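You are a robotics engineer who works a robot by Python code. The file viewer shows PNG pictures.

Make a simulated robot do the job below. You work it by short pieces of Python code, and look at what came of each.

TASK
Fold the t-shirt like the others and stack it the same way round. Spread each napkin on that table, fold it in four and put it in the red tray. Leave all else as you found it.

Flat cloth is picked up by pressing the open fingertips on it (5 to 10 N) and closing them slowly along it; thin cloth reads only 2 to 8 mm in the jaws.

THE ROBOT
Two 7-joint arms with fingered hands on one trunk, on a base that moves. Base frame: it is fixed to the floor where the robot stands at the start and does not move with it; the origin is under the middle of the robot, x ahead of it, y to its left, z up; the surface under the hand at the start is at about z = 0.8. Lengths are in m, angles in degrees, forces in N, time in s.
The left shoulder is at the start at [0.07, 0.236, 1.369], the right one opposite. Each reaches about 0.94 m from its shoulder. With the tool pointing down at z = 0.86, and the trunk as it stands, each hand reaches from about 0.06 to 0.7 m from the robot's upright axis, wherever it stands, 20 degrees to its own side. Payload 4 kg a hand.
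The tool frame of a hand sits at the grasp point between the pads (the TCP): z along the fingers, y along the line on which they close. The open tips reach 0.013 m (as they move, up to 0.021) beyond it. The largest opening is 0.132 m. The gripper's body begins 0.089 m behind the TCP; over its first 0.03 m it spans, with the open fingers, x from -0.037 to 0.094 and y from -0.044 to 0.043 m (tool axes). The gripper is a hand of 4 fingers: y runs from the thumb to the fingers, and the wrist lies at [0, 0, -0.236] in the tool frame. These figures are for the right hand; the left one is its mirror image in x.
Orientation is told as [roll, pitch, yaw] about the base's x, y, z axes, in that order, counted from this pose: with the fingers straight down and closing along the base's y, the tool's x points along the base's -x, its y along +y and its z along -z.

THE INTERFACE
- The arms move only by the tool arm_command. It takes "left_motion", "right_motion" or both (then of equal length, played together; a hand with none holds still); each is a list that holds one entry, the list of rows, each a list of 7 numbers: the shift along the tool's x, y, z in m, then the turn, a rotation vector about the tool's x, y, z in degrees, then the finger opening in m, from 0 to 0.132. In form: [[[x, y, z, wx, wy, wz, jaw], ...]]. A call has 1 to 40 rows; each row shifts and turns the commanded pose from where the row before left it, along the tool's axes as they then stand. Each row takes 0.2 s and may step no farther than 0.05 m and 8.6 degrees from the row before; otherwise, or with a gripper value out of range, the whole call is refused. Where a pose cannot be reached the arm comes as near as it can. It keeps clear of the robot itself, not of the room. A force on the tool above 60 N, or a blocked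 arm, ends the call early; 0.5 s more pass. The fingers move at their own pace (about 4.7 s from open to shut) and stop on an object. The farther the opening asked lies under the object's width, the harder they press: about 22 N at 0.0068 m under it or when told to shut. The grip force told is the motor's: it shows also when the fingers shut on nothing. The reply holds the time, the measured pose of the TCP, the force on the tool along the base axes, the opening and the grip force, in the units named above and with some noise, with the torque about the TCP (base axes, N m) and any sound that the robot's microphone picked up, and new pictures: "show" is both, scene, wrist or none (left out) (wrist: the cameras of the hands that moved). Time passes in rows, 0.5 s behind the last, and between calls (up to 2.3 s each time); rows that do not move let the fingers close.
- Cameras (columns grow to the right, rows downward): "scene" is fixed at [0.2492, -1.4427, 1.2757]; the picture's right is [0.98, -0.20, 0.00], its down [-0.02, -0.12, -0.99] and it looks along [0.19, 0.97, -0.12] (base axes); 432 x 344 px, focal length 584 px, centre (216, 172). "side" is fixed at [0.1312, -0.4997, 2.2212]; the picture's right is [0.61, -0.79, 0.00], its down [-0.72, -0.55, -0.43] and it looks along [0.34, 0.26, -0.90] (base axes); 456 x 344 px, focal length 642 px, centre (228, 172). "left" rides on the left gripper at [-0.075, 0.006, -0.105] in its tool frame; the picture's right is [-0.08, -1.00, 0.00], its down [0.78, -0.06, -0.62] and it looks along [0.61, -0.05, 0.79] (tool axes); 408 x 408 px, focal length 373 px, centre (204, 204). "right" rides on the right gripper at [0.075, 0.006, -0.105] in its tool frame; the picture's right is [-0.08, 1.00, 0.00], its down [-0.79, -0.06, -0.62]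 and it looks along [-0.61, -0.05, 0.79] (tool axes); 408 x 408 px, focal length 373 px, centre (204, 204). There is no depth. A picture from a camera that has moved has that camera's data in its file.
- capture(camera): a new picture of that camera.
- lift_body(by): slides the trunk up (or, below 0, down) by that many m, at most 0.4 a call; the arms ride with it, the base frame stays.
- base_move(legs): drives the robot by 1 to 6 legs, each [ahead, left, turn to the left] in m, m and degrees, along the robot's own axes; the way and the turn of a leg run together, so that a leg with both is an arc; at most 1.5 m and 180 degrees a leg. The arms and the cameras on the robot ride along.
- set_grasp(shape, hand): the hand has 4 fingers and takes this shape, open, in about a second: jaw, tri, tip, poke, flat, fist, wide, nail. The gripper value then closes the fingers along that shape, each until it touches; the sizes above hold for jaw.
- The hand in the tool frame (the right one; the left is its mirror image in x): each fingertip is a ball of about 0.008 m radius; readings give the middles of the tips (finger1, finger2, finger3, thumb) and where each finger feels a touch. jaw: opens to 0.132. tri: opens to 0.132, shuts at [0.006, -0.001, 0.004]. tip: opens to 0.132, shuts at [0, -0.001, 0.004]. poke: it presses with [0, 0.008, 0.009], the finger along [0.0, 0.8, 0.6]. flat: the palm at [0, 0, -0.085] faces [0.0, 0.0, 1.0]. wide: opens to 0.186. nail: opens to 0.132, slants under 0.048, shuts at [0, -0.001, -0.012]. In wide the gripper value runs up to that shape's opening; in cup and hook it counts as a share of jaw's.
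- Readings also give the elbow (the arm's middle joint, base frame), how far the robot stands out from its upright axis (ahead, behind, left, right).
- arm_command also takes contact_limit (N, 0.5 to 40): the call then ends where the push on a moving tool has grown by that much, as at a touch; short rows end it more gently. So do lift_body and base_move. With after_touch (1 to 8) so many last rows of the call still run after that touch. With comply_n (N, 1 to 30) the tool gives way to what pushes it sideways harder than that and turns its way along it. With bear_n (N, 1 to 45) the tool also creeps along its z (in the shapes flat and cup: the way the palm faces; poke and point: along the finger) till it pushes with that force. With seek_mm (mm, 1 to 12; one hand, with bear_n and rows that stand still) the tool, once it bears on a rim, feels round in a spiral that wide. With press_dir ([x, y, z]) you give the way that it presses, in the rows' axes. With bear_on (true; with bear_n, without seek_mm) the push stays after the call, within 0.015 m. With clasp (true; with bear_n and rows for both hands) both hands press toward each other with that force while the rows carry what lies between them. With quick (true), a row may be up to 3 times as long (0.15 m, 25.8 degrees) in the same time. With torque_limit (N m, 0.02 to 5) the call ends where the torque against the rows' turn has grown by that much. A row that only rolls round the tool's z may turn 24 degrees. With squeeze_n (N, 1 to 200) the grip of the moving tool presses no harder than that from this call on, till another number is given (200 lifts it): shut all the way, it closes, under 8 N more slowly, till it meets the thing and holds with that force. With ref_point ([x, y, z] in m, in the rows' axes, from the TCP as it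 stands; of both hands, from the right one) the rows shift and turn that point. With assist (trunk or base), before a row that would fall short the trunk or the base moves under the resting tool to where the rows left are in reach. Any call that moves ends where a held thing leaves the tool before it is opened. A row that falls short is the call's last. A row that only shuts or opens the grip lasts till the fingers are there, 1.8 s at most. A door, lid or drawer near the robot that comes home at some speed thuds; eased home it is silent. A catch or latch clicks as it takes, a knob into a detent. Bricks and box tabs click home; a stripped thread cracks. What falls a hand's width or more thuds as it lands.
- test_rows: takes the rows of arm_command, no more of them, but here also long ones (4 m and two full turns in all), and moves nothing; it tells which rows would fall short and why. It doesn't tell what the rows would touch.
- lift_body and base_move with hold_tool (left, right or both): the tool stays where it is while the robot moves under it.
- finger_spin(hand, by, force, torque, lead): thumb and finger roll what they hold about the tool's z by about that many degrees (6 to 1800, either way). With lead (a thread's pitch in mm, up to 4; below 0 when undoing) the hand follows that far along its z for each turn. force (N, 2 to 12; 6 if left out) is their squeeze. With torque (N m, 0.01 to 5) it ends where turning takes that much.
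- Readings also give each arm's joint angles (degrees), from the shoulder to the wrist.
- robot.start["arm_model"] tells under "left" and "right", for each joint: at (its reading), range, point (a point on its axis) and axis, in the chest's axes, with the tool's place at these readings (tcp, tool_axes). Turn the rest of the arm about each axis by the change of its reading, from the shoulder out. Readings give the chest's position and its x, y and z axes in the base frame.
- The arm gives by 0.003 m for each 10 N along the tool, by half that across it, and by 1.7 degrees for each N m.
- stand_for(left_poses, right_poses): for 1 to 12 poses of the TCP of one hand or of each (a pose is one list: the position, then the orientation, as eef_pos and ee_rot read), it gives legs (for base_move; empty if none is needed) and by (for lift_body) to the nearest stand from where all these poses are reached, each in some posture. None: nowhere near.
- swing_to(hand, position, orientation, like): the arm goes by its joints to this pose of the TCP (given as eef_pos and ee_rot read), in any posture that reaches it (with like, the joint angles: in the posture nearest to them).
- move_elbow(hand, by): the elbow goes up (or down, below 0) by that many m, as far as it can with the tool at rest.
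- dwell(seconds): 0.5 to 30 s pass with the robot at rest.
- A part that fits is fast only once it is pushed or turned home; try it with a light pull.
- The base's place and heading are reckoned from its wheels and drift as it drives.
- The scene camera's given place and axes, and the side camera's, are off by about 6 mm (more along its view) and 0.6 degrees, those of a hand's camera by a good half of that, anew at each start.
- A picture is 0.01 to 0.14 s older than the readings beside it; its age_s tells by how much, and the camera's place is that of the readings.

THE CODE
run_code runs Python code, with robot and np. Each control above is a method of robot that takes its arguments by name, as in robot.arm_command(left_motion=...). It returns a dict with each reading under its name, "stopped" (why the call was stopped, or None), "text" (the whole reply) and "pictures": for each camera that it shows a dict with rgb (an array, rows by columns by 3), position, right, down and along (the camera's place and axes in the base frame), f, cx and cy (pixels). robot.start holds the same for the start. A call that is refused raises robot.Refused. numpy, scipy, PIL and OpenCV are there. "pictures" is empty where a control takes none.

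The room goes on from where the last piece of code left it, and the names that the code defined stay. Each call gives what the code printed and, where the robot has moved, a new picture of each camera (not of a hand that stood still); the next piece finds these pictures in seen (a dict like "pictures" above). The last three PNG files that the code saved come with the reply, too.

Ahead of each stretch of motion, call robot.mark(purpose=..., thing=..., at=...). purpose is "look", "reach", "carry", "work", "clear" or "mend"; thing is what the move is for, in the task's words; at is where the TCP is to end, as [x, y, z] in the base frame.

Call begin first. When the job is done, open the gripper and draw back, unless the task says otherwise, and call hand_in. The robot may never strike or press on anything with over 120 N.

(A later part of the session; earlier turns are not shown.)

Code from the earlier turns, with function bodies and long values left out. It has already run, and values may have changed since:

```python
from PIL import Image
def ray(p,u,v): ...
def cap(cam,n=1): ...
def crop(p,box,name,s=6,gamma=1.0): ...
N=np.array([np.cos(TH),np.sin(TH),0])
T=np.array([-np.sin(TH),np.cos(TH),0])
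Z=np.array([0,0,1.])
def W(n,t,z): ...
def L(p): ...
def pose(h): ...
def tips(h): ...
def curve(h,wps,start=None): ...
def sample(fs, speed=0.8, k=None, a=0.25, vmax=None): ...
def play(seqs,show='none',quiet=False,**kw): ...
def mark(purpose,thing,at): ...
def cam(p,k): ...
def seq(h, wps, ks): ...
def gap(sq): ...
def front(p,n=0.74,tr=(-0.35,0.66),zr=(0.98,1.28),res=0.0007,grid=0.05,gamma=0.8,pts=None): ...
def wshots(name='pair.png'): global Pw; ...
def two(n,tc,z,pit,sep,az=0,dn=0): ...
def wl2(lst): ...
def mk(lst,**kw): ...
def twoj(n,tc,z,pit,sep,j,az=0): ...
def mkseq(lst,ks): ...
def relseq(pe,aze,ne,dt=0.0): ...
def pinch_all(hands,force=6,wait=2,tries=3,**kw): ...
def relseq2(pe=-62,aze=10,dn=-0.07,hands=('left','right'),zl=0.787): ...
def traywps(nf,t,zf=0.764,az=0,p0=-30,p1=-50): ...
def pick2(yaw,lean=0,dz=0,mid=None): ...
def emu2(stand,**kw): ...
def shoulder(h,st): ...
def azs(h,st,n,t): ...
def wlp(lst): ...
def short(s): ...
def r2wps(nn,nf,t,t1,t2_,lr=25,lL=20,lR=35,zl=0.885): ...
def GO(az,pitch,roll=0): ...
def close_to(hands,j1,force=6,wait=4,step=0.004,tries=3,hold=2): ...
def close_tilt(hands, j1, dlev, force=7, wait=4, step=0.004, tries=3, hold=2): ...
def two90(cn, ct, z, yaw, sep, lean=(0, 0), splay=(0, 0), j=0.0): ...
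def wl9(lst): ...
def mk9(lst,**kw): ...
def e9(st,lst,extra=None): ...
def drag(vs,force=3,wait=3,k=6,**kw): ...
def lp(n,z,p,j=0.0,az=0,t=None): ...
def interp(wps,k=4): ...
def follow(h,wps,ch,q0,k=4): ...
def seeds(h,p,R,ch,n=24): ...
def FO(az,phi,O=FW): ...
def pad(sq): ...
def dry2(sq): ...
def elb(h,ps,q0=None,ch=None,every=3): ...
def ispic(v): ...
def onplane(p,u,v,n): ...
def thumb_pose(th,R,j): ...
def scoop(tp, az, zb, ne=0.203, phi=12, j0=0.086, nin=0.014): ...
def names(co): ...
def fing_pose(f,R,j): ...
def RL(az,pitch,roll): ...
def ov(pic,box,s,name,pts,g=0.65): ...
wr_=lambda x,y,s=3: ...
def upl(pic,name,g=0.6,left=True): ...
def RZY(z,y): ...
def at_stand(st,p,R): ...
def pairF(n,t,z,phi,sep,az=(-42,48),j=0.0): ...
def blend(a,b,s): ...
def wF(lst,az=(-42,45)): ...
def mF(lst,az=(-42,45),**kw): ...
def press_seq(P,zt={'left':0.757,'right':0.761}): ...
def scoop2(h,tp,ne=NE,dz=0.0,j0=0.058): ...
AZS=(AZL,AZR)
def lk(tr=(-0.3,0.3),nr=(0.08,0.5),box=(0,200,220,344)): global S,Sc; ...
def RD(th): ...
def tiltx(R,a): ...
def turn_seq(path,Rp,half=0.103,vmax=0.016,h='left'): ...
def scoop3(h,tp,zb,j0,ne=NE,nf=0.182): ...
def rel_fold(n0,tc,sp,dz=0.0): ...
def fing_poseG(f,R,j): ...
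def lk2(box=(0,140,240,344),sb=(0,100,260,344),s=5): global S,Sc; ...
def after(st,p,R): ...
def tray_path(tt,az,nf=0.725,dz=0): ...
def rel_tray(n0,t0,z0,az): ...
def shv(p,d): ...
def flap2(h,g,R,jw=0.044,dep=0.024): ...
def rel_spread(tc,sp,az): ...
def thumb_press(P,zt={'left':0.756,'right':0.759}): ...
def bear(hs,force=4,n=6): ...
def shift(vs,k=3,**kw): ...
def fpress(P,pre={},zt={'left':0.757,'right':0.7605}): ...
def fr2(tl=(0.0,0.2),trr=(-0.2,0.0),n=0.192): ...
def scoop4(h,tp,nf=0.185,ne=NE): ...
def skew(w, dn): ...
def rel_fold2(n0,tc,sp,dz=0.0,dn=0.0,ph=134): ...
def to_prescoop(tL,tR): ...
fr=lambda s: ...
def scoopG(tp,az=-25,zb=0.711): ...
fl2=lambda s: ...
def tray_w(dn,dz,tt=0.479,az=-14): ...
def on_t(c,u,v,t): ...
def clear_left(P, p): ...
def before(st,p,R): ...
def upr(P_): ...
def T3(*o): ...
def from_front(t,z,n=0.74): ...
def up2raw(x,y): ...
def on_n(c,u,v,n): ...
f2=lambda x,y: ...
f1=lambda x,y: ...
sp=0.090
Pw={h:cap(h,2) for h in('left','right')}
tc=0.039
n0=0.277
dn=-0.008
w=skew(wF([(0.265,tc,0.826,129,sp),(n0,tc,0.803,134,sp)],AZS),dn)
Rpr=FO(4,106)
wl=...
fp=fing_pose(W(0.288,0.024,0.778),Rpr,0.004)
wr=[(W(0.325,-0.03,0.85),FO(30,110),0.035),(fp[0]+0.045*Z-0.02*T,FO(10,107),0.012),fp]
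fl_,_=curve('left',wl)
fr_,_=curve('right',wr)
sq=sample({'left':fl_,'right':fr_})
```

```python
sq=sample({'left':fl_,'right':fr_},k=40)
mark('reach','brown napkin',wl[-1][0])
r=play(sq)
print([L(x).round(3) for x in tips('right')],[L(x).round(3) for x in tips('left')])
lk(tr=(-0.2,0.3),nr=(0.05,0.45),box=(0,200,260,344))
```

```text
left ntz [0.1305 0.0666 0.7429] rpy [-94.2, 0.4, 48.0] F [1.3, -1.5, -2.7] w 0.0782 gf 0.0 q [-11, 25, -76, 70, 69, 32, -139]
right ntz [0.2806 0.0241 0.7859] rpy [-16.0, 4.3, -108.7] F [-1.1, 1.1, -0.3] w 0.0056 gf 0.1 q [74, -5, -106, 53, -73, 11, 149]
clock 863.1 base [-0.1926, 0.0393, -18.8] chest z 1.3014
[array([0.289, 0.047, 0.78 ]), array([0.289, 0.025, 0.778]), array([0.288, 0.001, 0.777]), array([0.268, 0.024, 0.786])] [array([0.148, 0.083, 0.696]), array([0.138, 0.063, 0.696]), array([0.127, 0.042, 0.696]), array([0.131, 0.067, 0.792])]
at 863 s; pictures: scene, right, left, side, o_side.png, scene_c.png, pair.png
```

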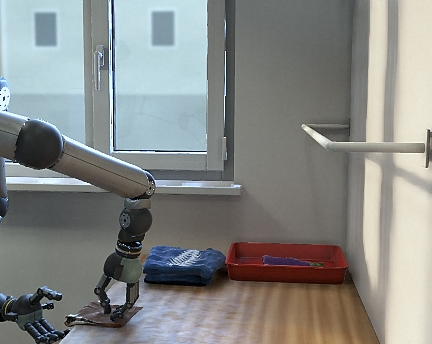

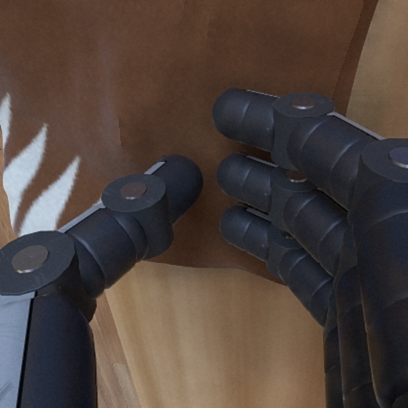

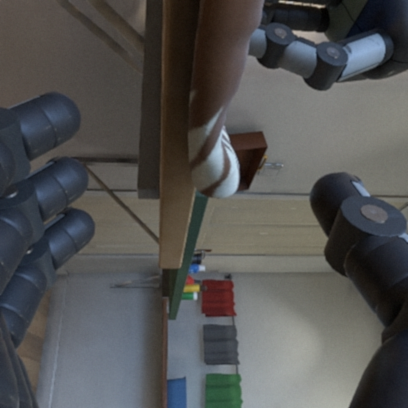

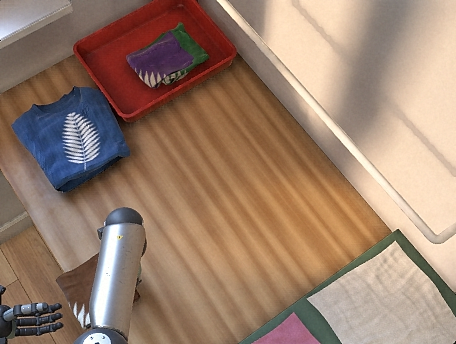

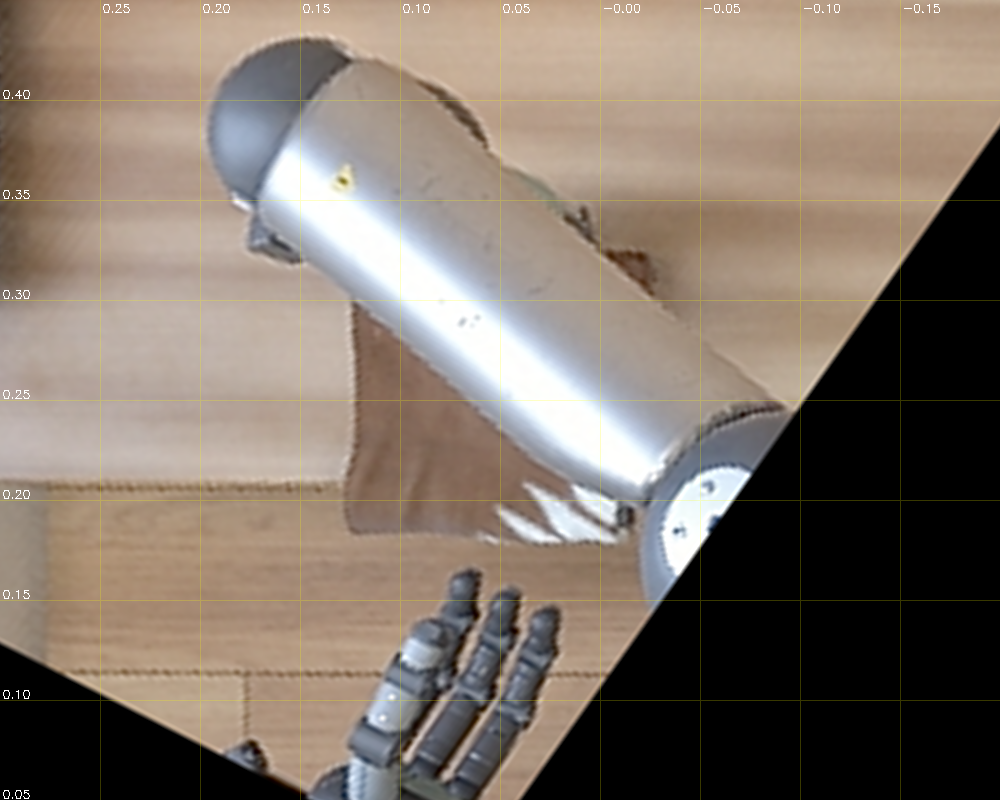

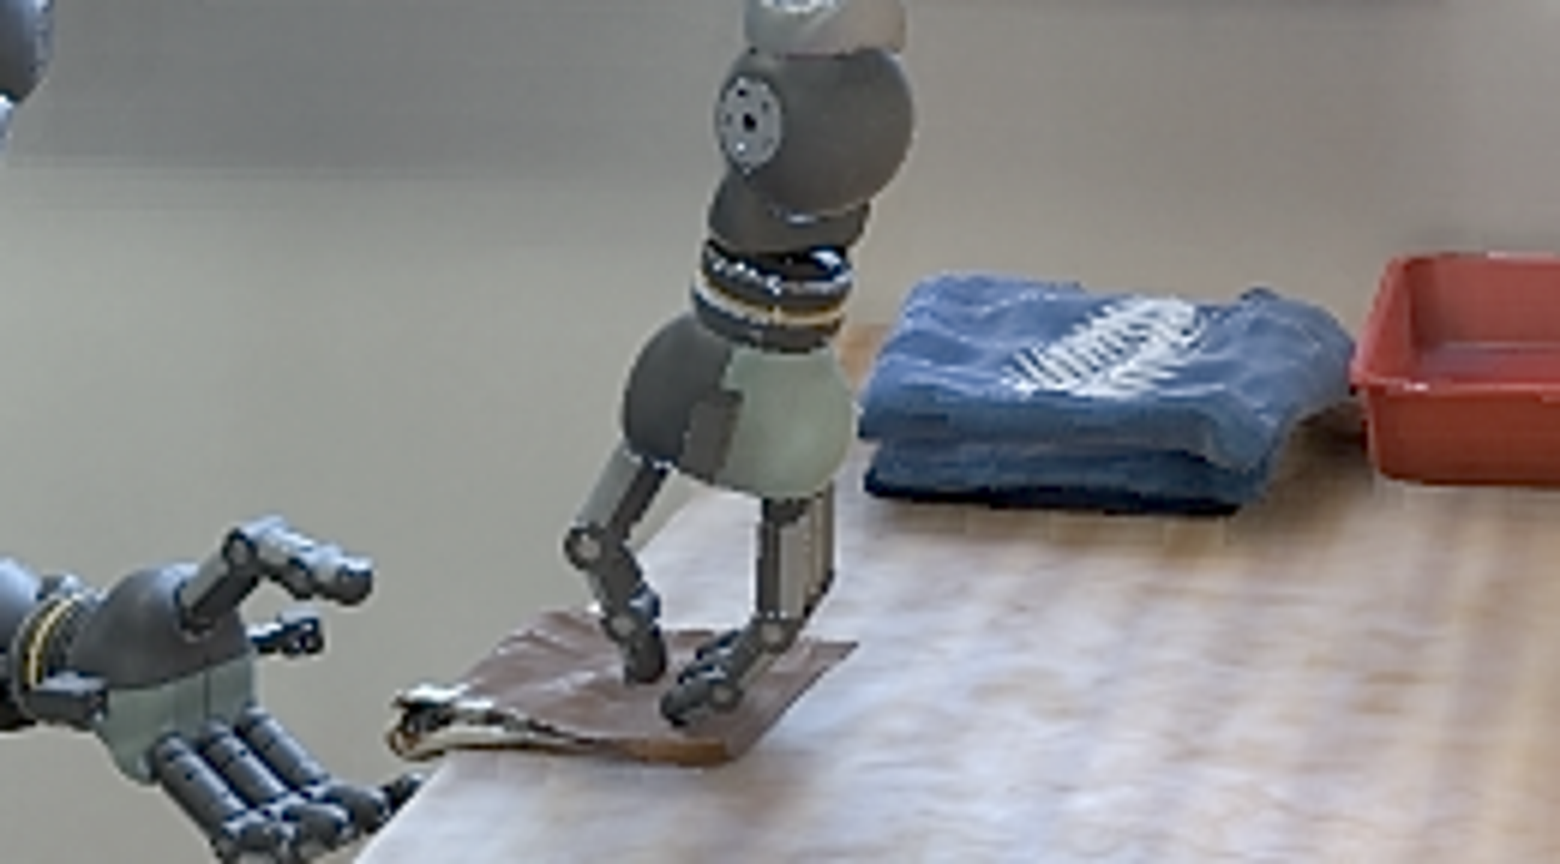

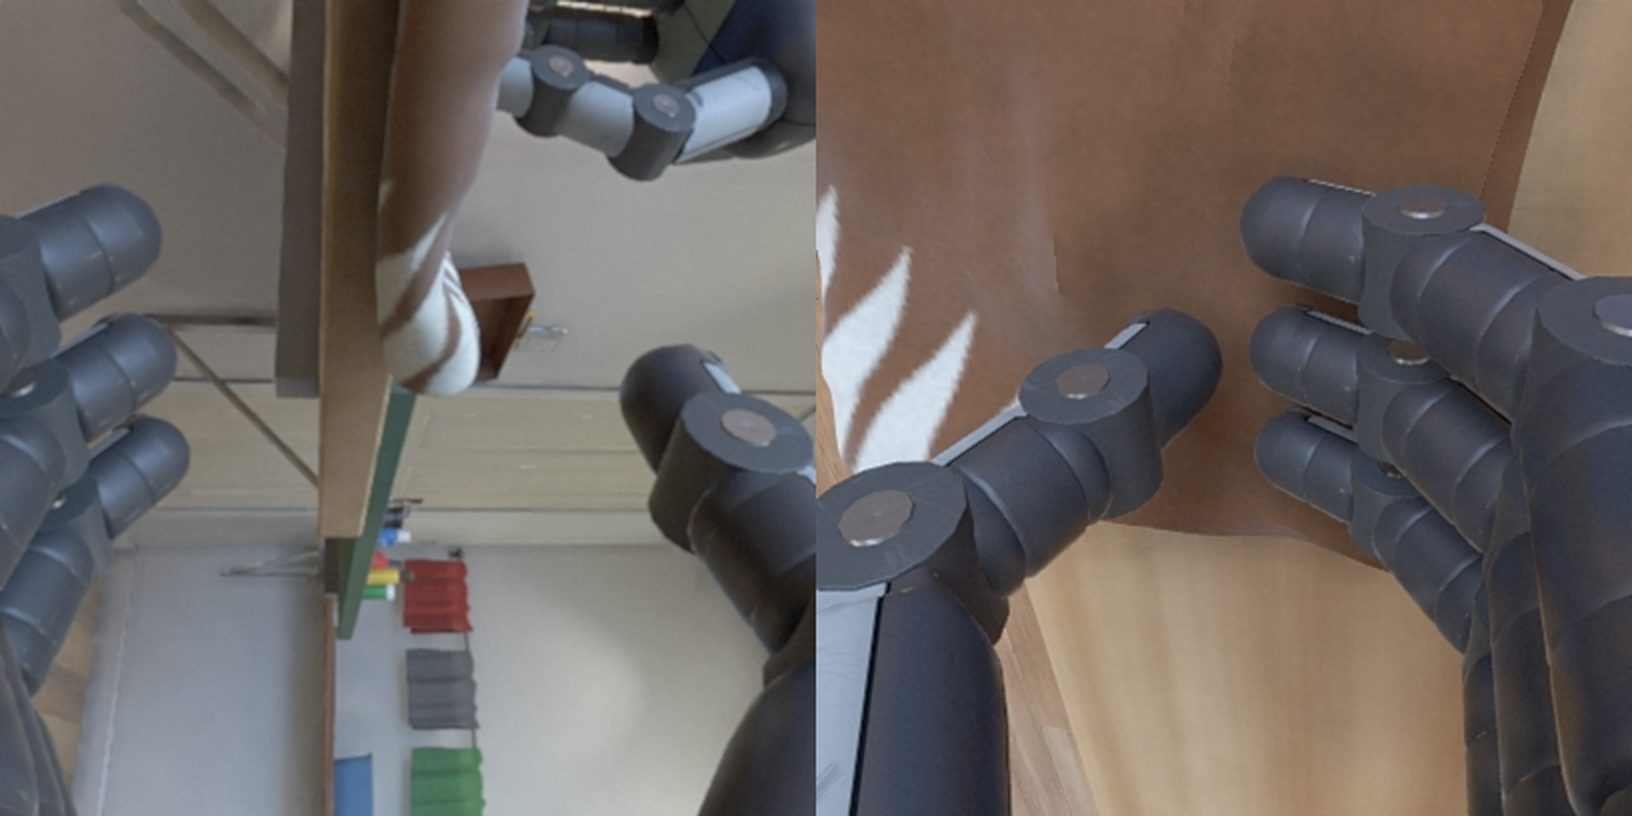

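```python
mark('work','brown napkin',pose('right')[0]-0.026*N)
r=drag({'right':-0.026*N},force=3,wait=5,k=4)
print([L(x).round(3) for x in tips('right')])
lk(tr=(-0.2,0.3),nr=(0.05,0.45),box=(0,200,260,344))
```

```text
left ntz [0.1304 0.0666 0.7429] rpy [-94.2, 0.4, 48.0] F [1.3, -1.5, -2.8] w 0.0782 gf 0.1 q [-11, 25, -76, 70, 69, 32, -139]
right ntz [0.2554 0.0234 0.7799] rpy [-15.7, 4.0, -108.6] F [-0.1, 1.5, 2.7] w 0.0056 gf 0.2 q [72, -2, -104, 61, -73, 7, 153]
clock 865.4 base [-0.1926, 0.0393, -18.8] chest z 1.3014
[array([0.264, 0.046, 0.774]), array([0.264, 0.024, 0.772]), array([0.263, 0.001, 0.772]), array([0.243, 0.023, 0.78 ])]
at 865 s; pictures: scene, right, side, o_side.png, scene_c.png, pair.png
```

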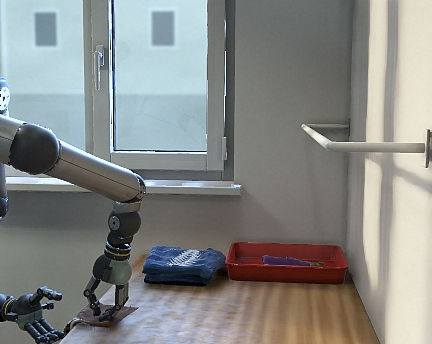

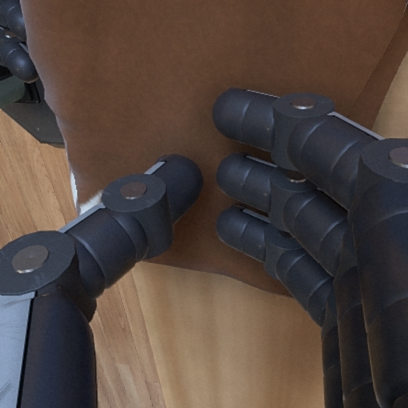

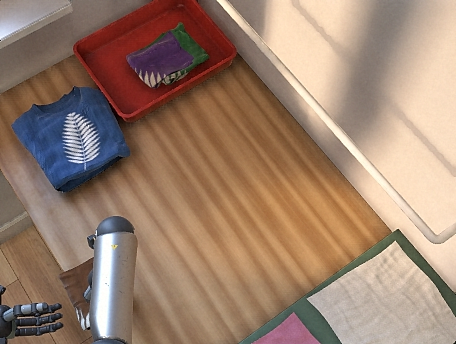

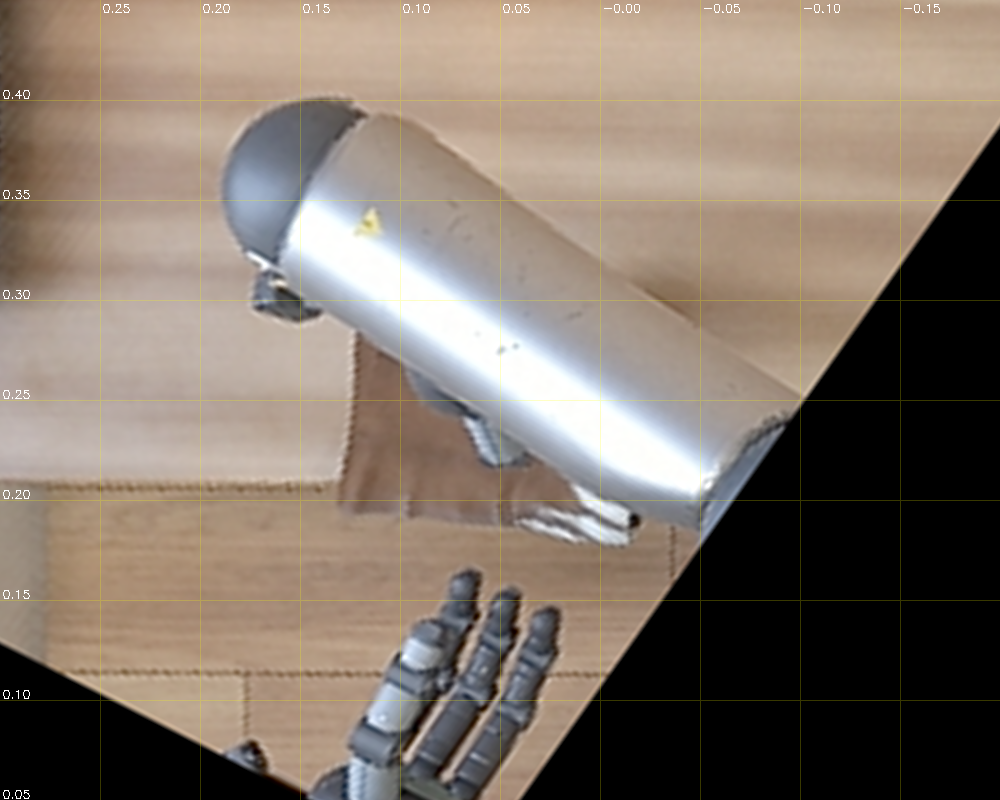

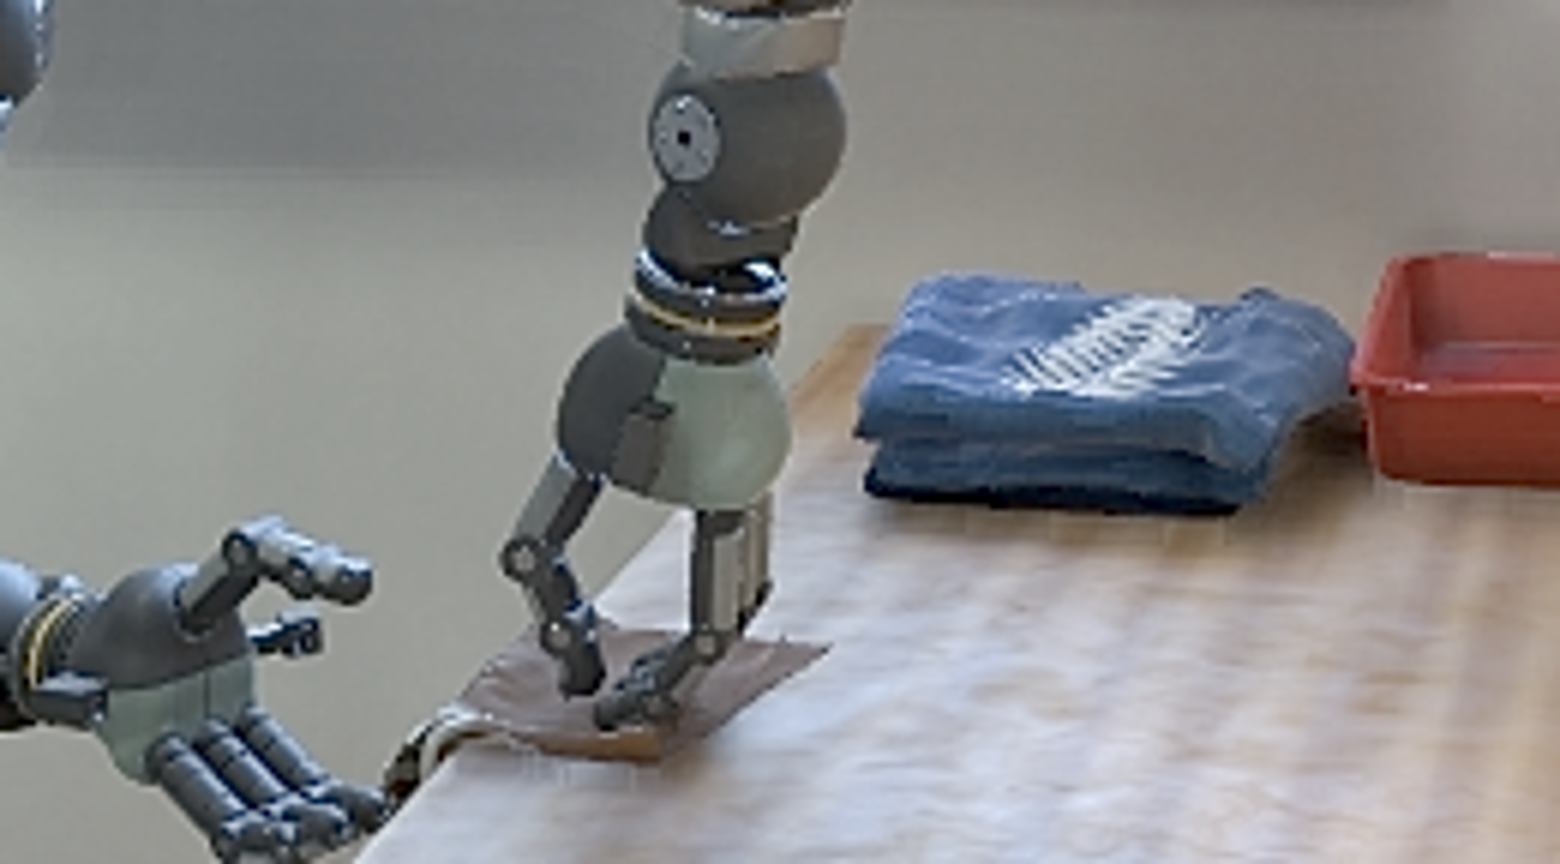

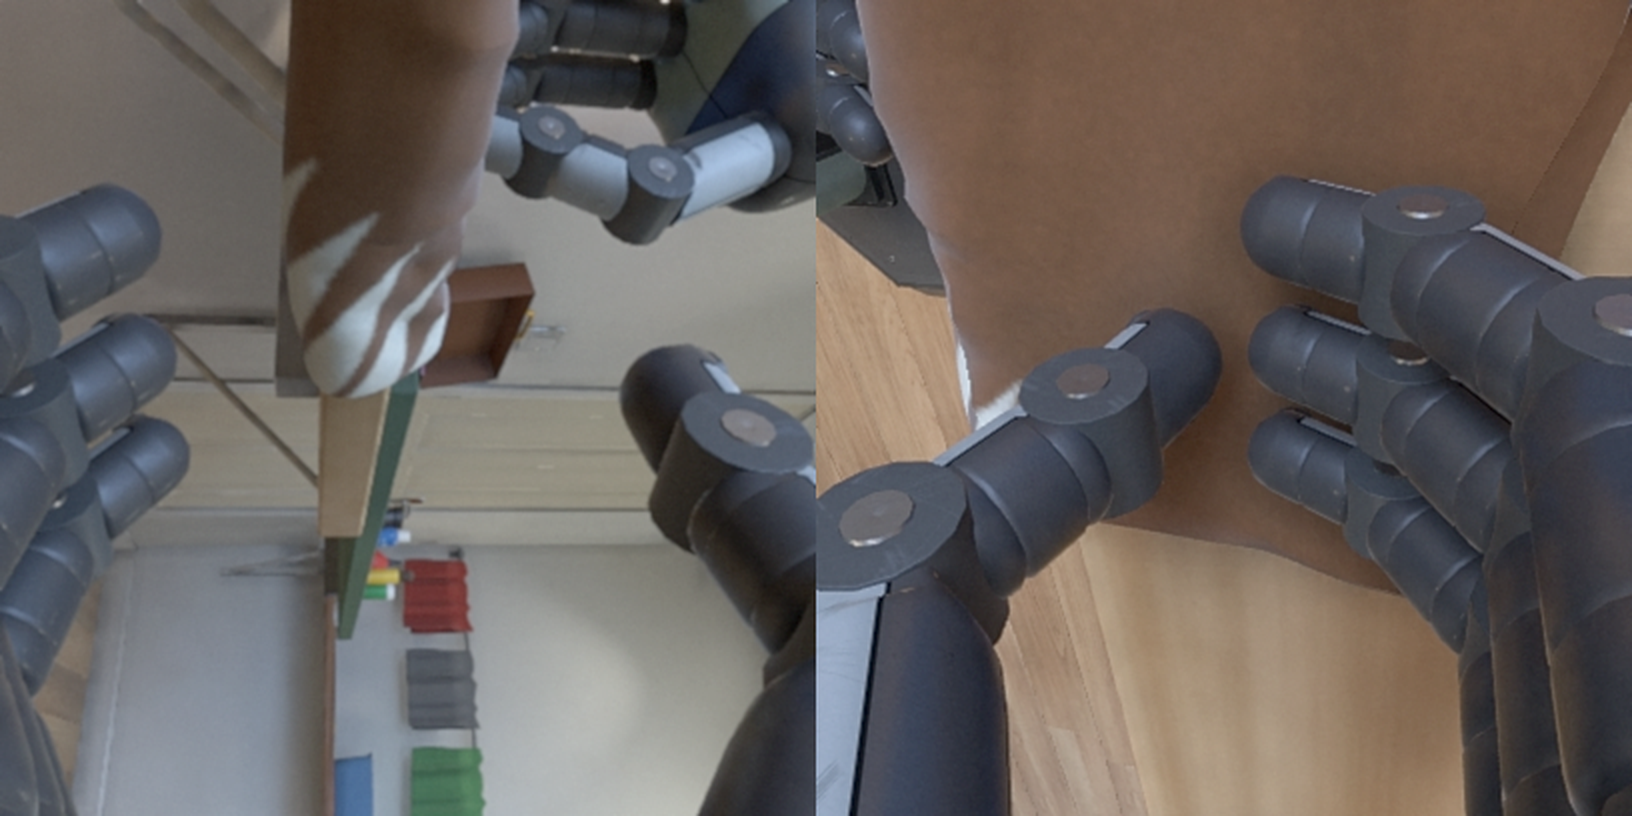

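```python
a=front(Pw['left'],n=0.187,tr=(-0.08,0.14),zr=(0.68,0.80),res=0.00025,grid=0.02,gamma=0.6);Image.fromarray(a).save('o2.png')
def scoopG2(tp,az=-25,zb=0.711,d=0.003):
    k=[(0.213,zb-0.017,0.08,4),(0.211,0.716,0.062,3),(0.189,0.722,0.056,1),(0.175,0.736,0.044,-2),(0.173,0.752,0.026,-6)]
    return {'left':seq('left',[fing_pose(W(n+d,tp,z),GO(az,p),j) for n,z,j,p in k],[5,3,3,3,3])}
sq=scoopG2(0.037,zb=0.713);sq['right']=[pose('right')+(0.004,)]*len(sq['left']);print(gap(sq));dry2({'left':sq['left']})
print([L(x[0]).round(3) for x in sq['left'][4::3]])
```

```text
-0.003
17 every row is in reach
left 
[array([0.208, 0.041, 0.744]), array([0.208, 0.04 , 0.755]), array([0.187, 0.039, 0.758]), array([0.174, 0.039, 0.766]), array([0.173, 0.038, 0.773])]
at 865 s; pictures: scene, side, o2.png
```

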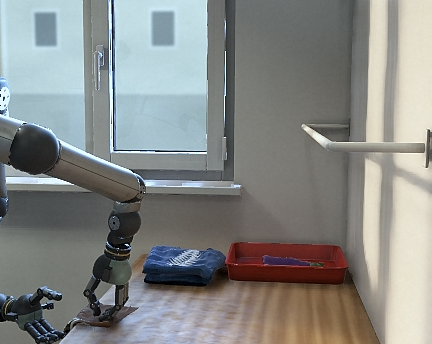

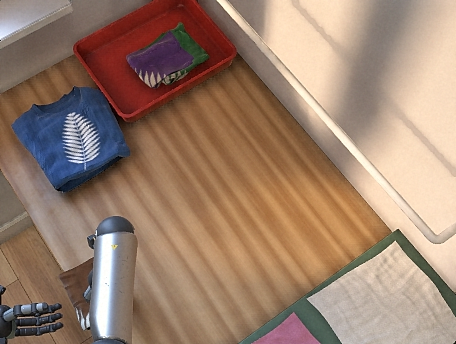

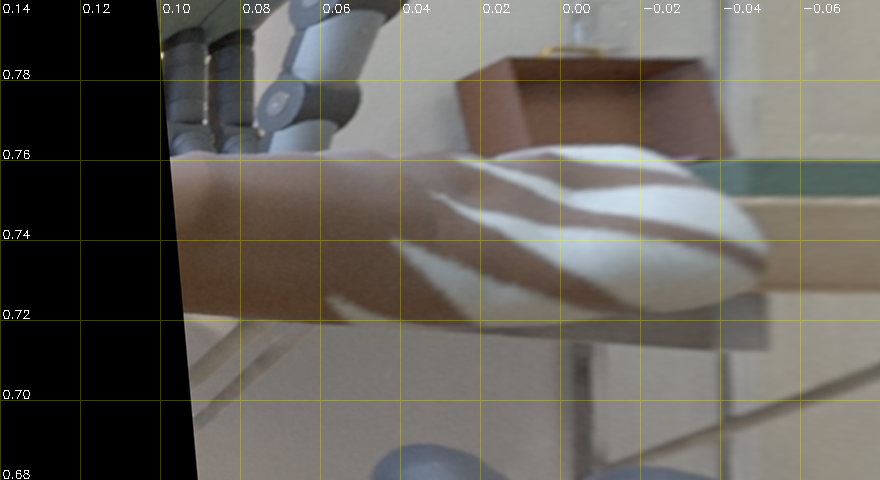

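```python
mark('work','brown napkin',pose('right')[0]-0.008*N)
r=drag({'right':-0.008*N},force=3,wait=0,k=2)
wshots()
a=front(Pw['left'],n=0.187,tr=(-0.08,0.14),zr=(0.68,0.80),res=0.00025,grid=0.02,gamma=0.6);Image.fromarray(a).save('o2.png')
Sc=cam(cap('scene',3),'scene');crop(Sc,(0,240,200,344),'scene_c.png',7,0.65)
def on_t(c,u,v,t):
    o,d=ray(c,u,v);lo=L(o);ld=L(o+d)-lo;return lo+ld*(t-lo[1])/ld[1]
print([L(x).round(3) for x in tips('right')])
```

```text
left ntz [0.1303 0.0666 0.743 ] rpy [-94.2, 0.3, 48.0] F [1.3, -1.6, -2.7] w 0.0782 gf 0.2 q [-11, 25, -76, 70, 69, 32, -139]
right ntz [0.2474 0.0237 0.7812] rpy [-15.7, 4.1, -108.6] F [0.1, 0.9, 4.4] w 0.0053 gf 0.1 q [72, -1, -104, 64, -73, 5, 155]
clock 866.1 base [-0.1926, 0.0393, -18.8] chest z 1.3015
[array([0.256, 0.047, 0.776]), array([0.256, 0.024, 0.773]), array([0.256, 0.001, 0.772]), array([0.235, 0.024, 0.781])]
at 867 s; pictures: scene, right, side, pair.png, o2.png, scene_c.png
```

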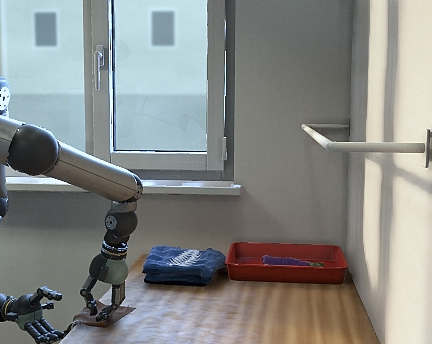

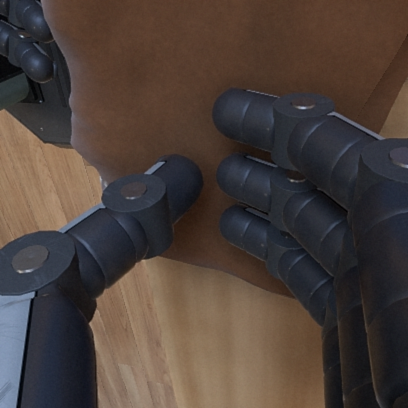

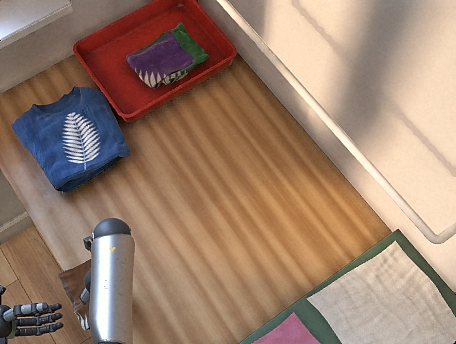

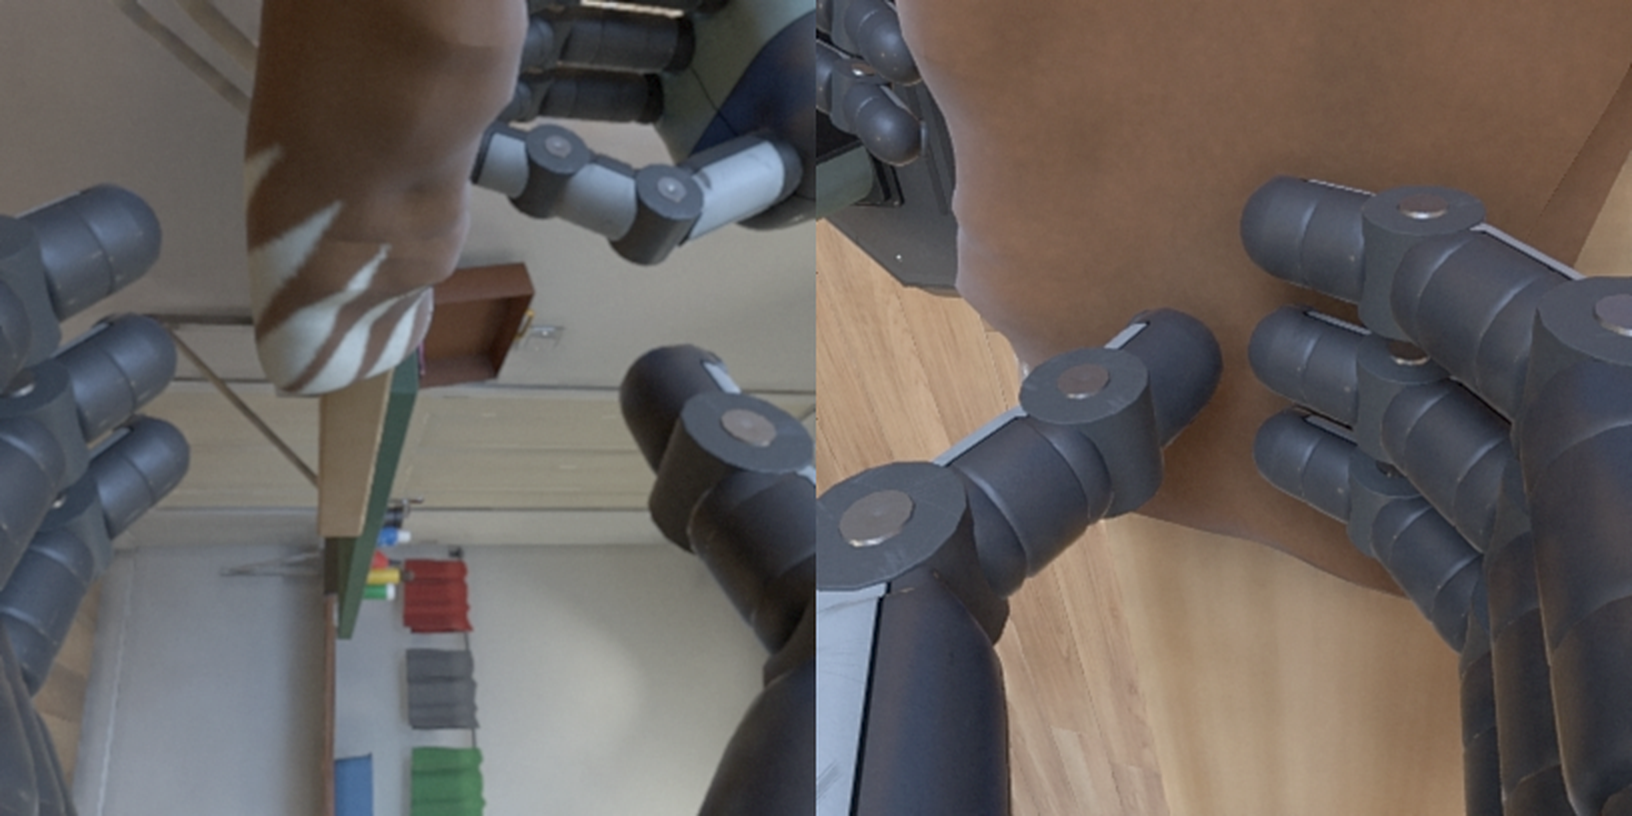

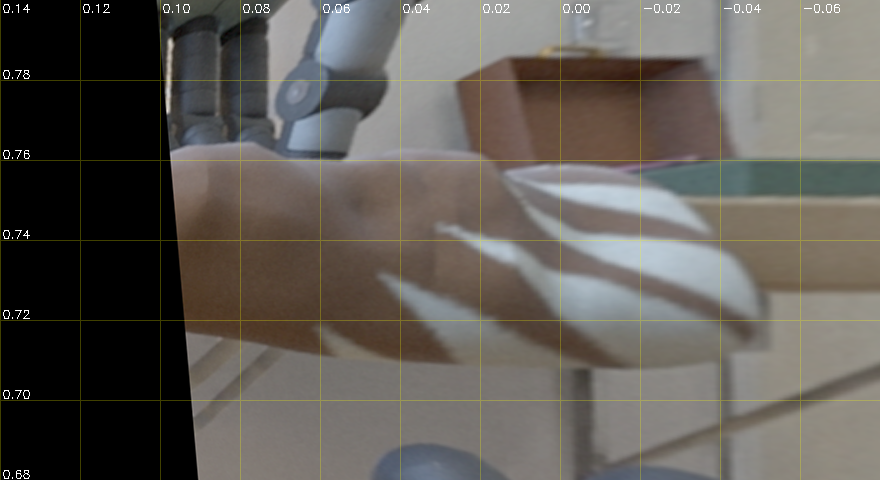

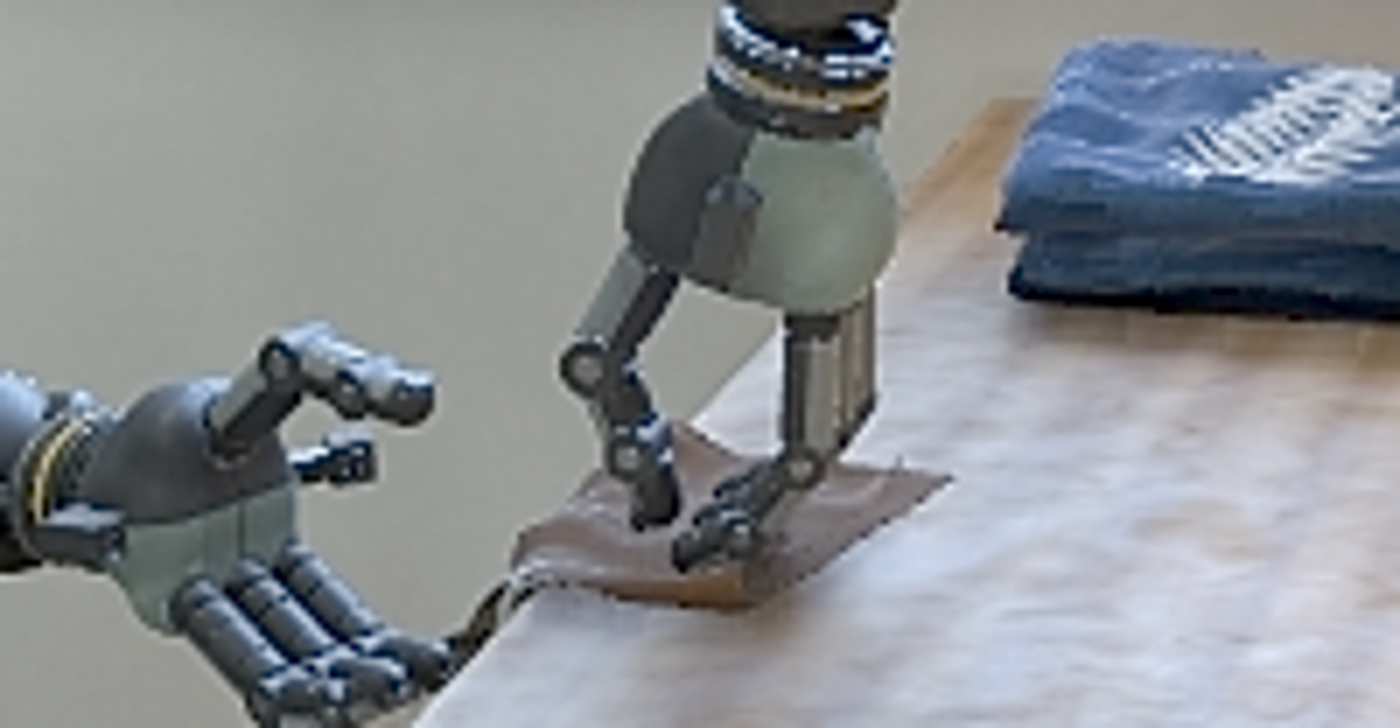

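```python
tp=0.037;az=-25
k=[(0.212,0.693,0.08,4),(0.210,0.715,0.060,3),(0.191,0.722,0.056,1),(0.178,0.736,0.044,-2),(0.176,0.752,0.026,-6)]
sq={'left':seq('left',[fing_pose(W(n,tp,z),GO(az,p),j) for n,z,j,p in k],[5,3,3,3,3])}
mark('reach','brown napkin',sq['left'][-1][0])
if dry2(sq): r=play(sq)
lk2()
```

```text
17 every row is in reach
left 
left ntz [0.1734 0.0373 0.773 ] rpy [-83.8, 0.0, 47.8] F [1.5, -1.2, -2.7] w 0.032 gf 0.9 q [-5, 34, -80, 92, 59, 11, -153]
right ntz [0.2471 0.0238 0.7811] rpy [-15.7, 4.0, -108.6] F [-0.2, 0.5, 3.7] w 0.0056 gf 0.0 q [72, -1, -104, 64, -73, 5, 155]
clock 870.7 base [-0.1926, 0.0393, -18.8] chest z 1.3014
at 871 s; pictures: scene, left, side, side.png, scene_c.png, pair.png
```

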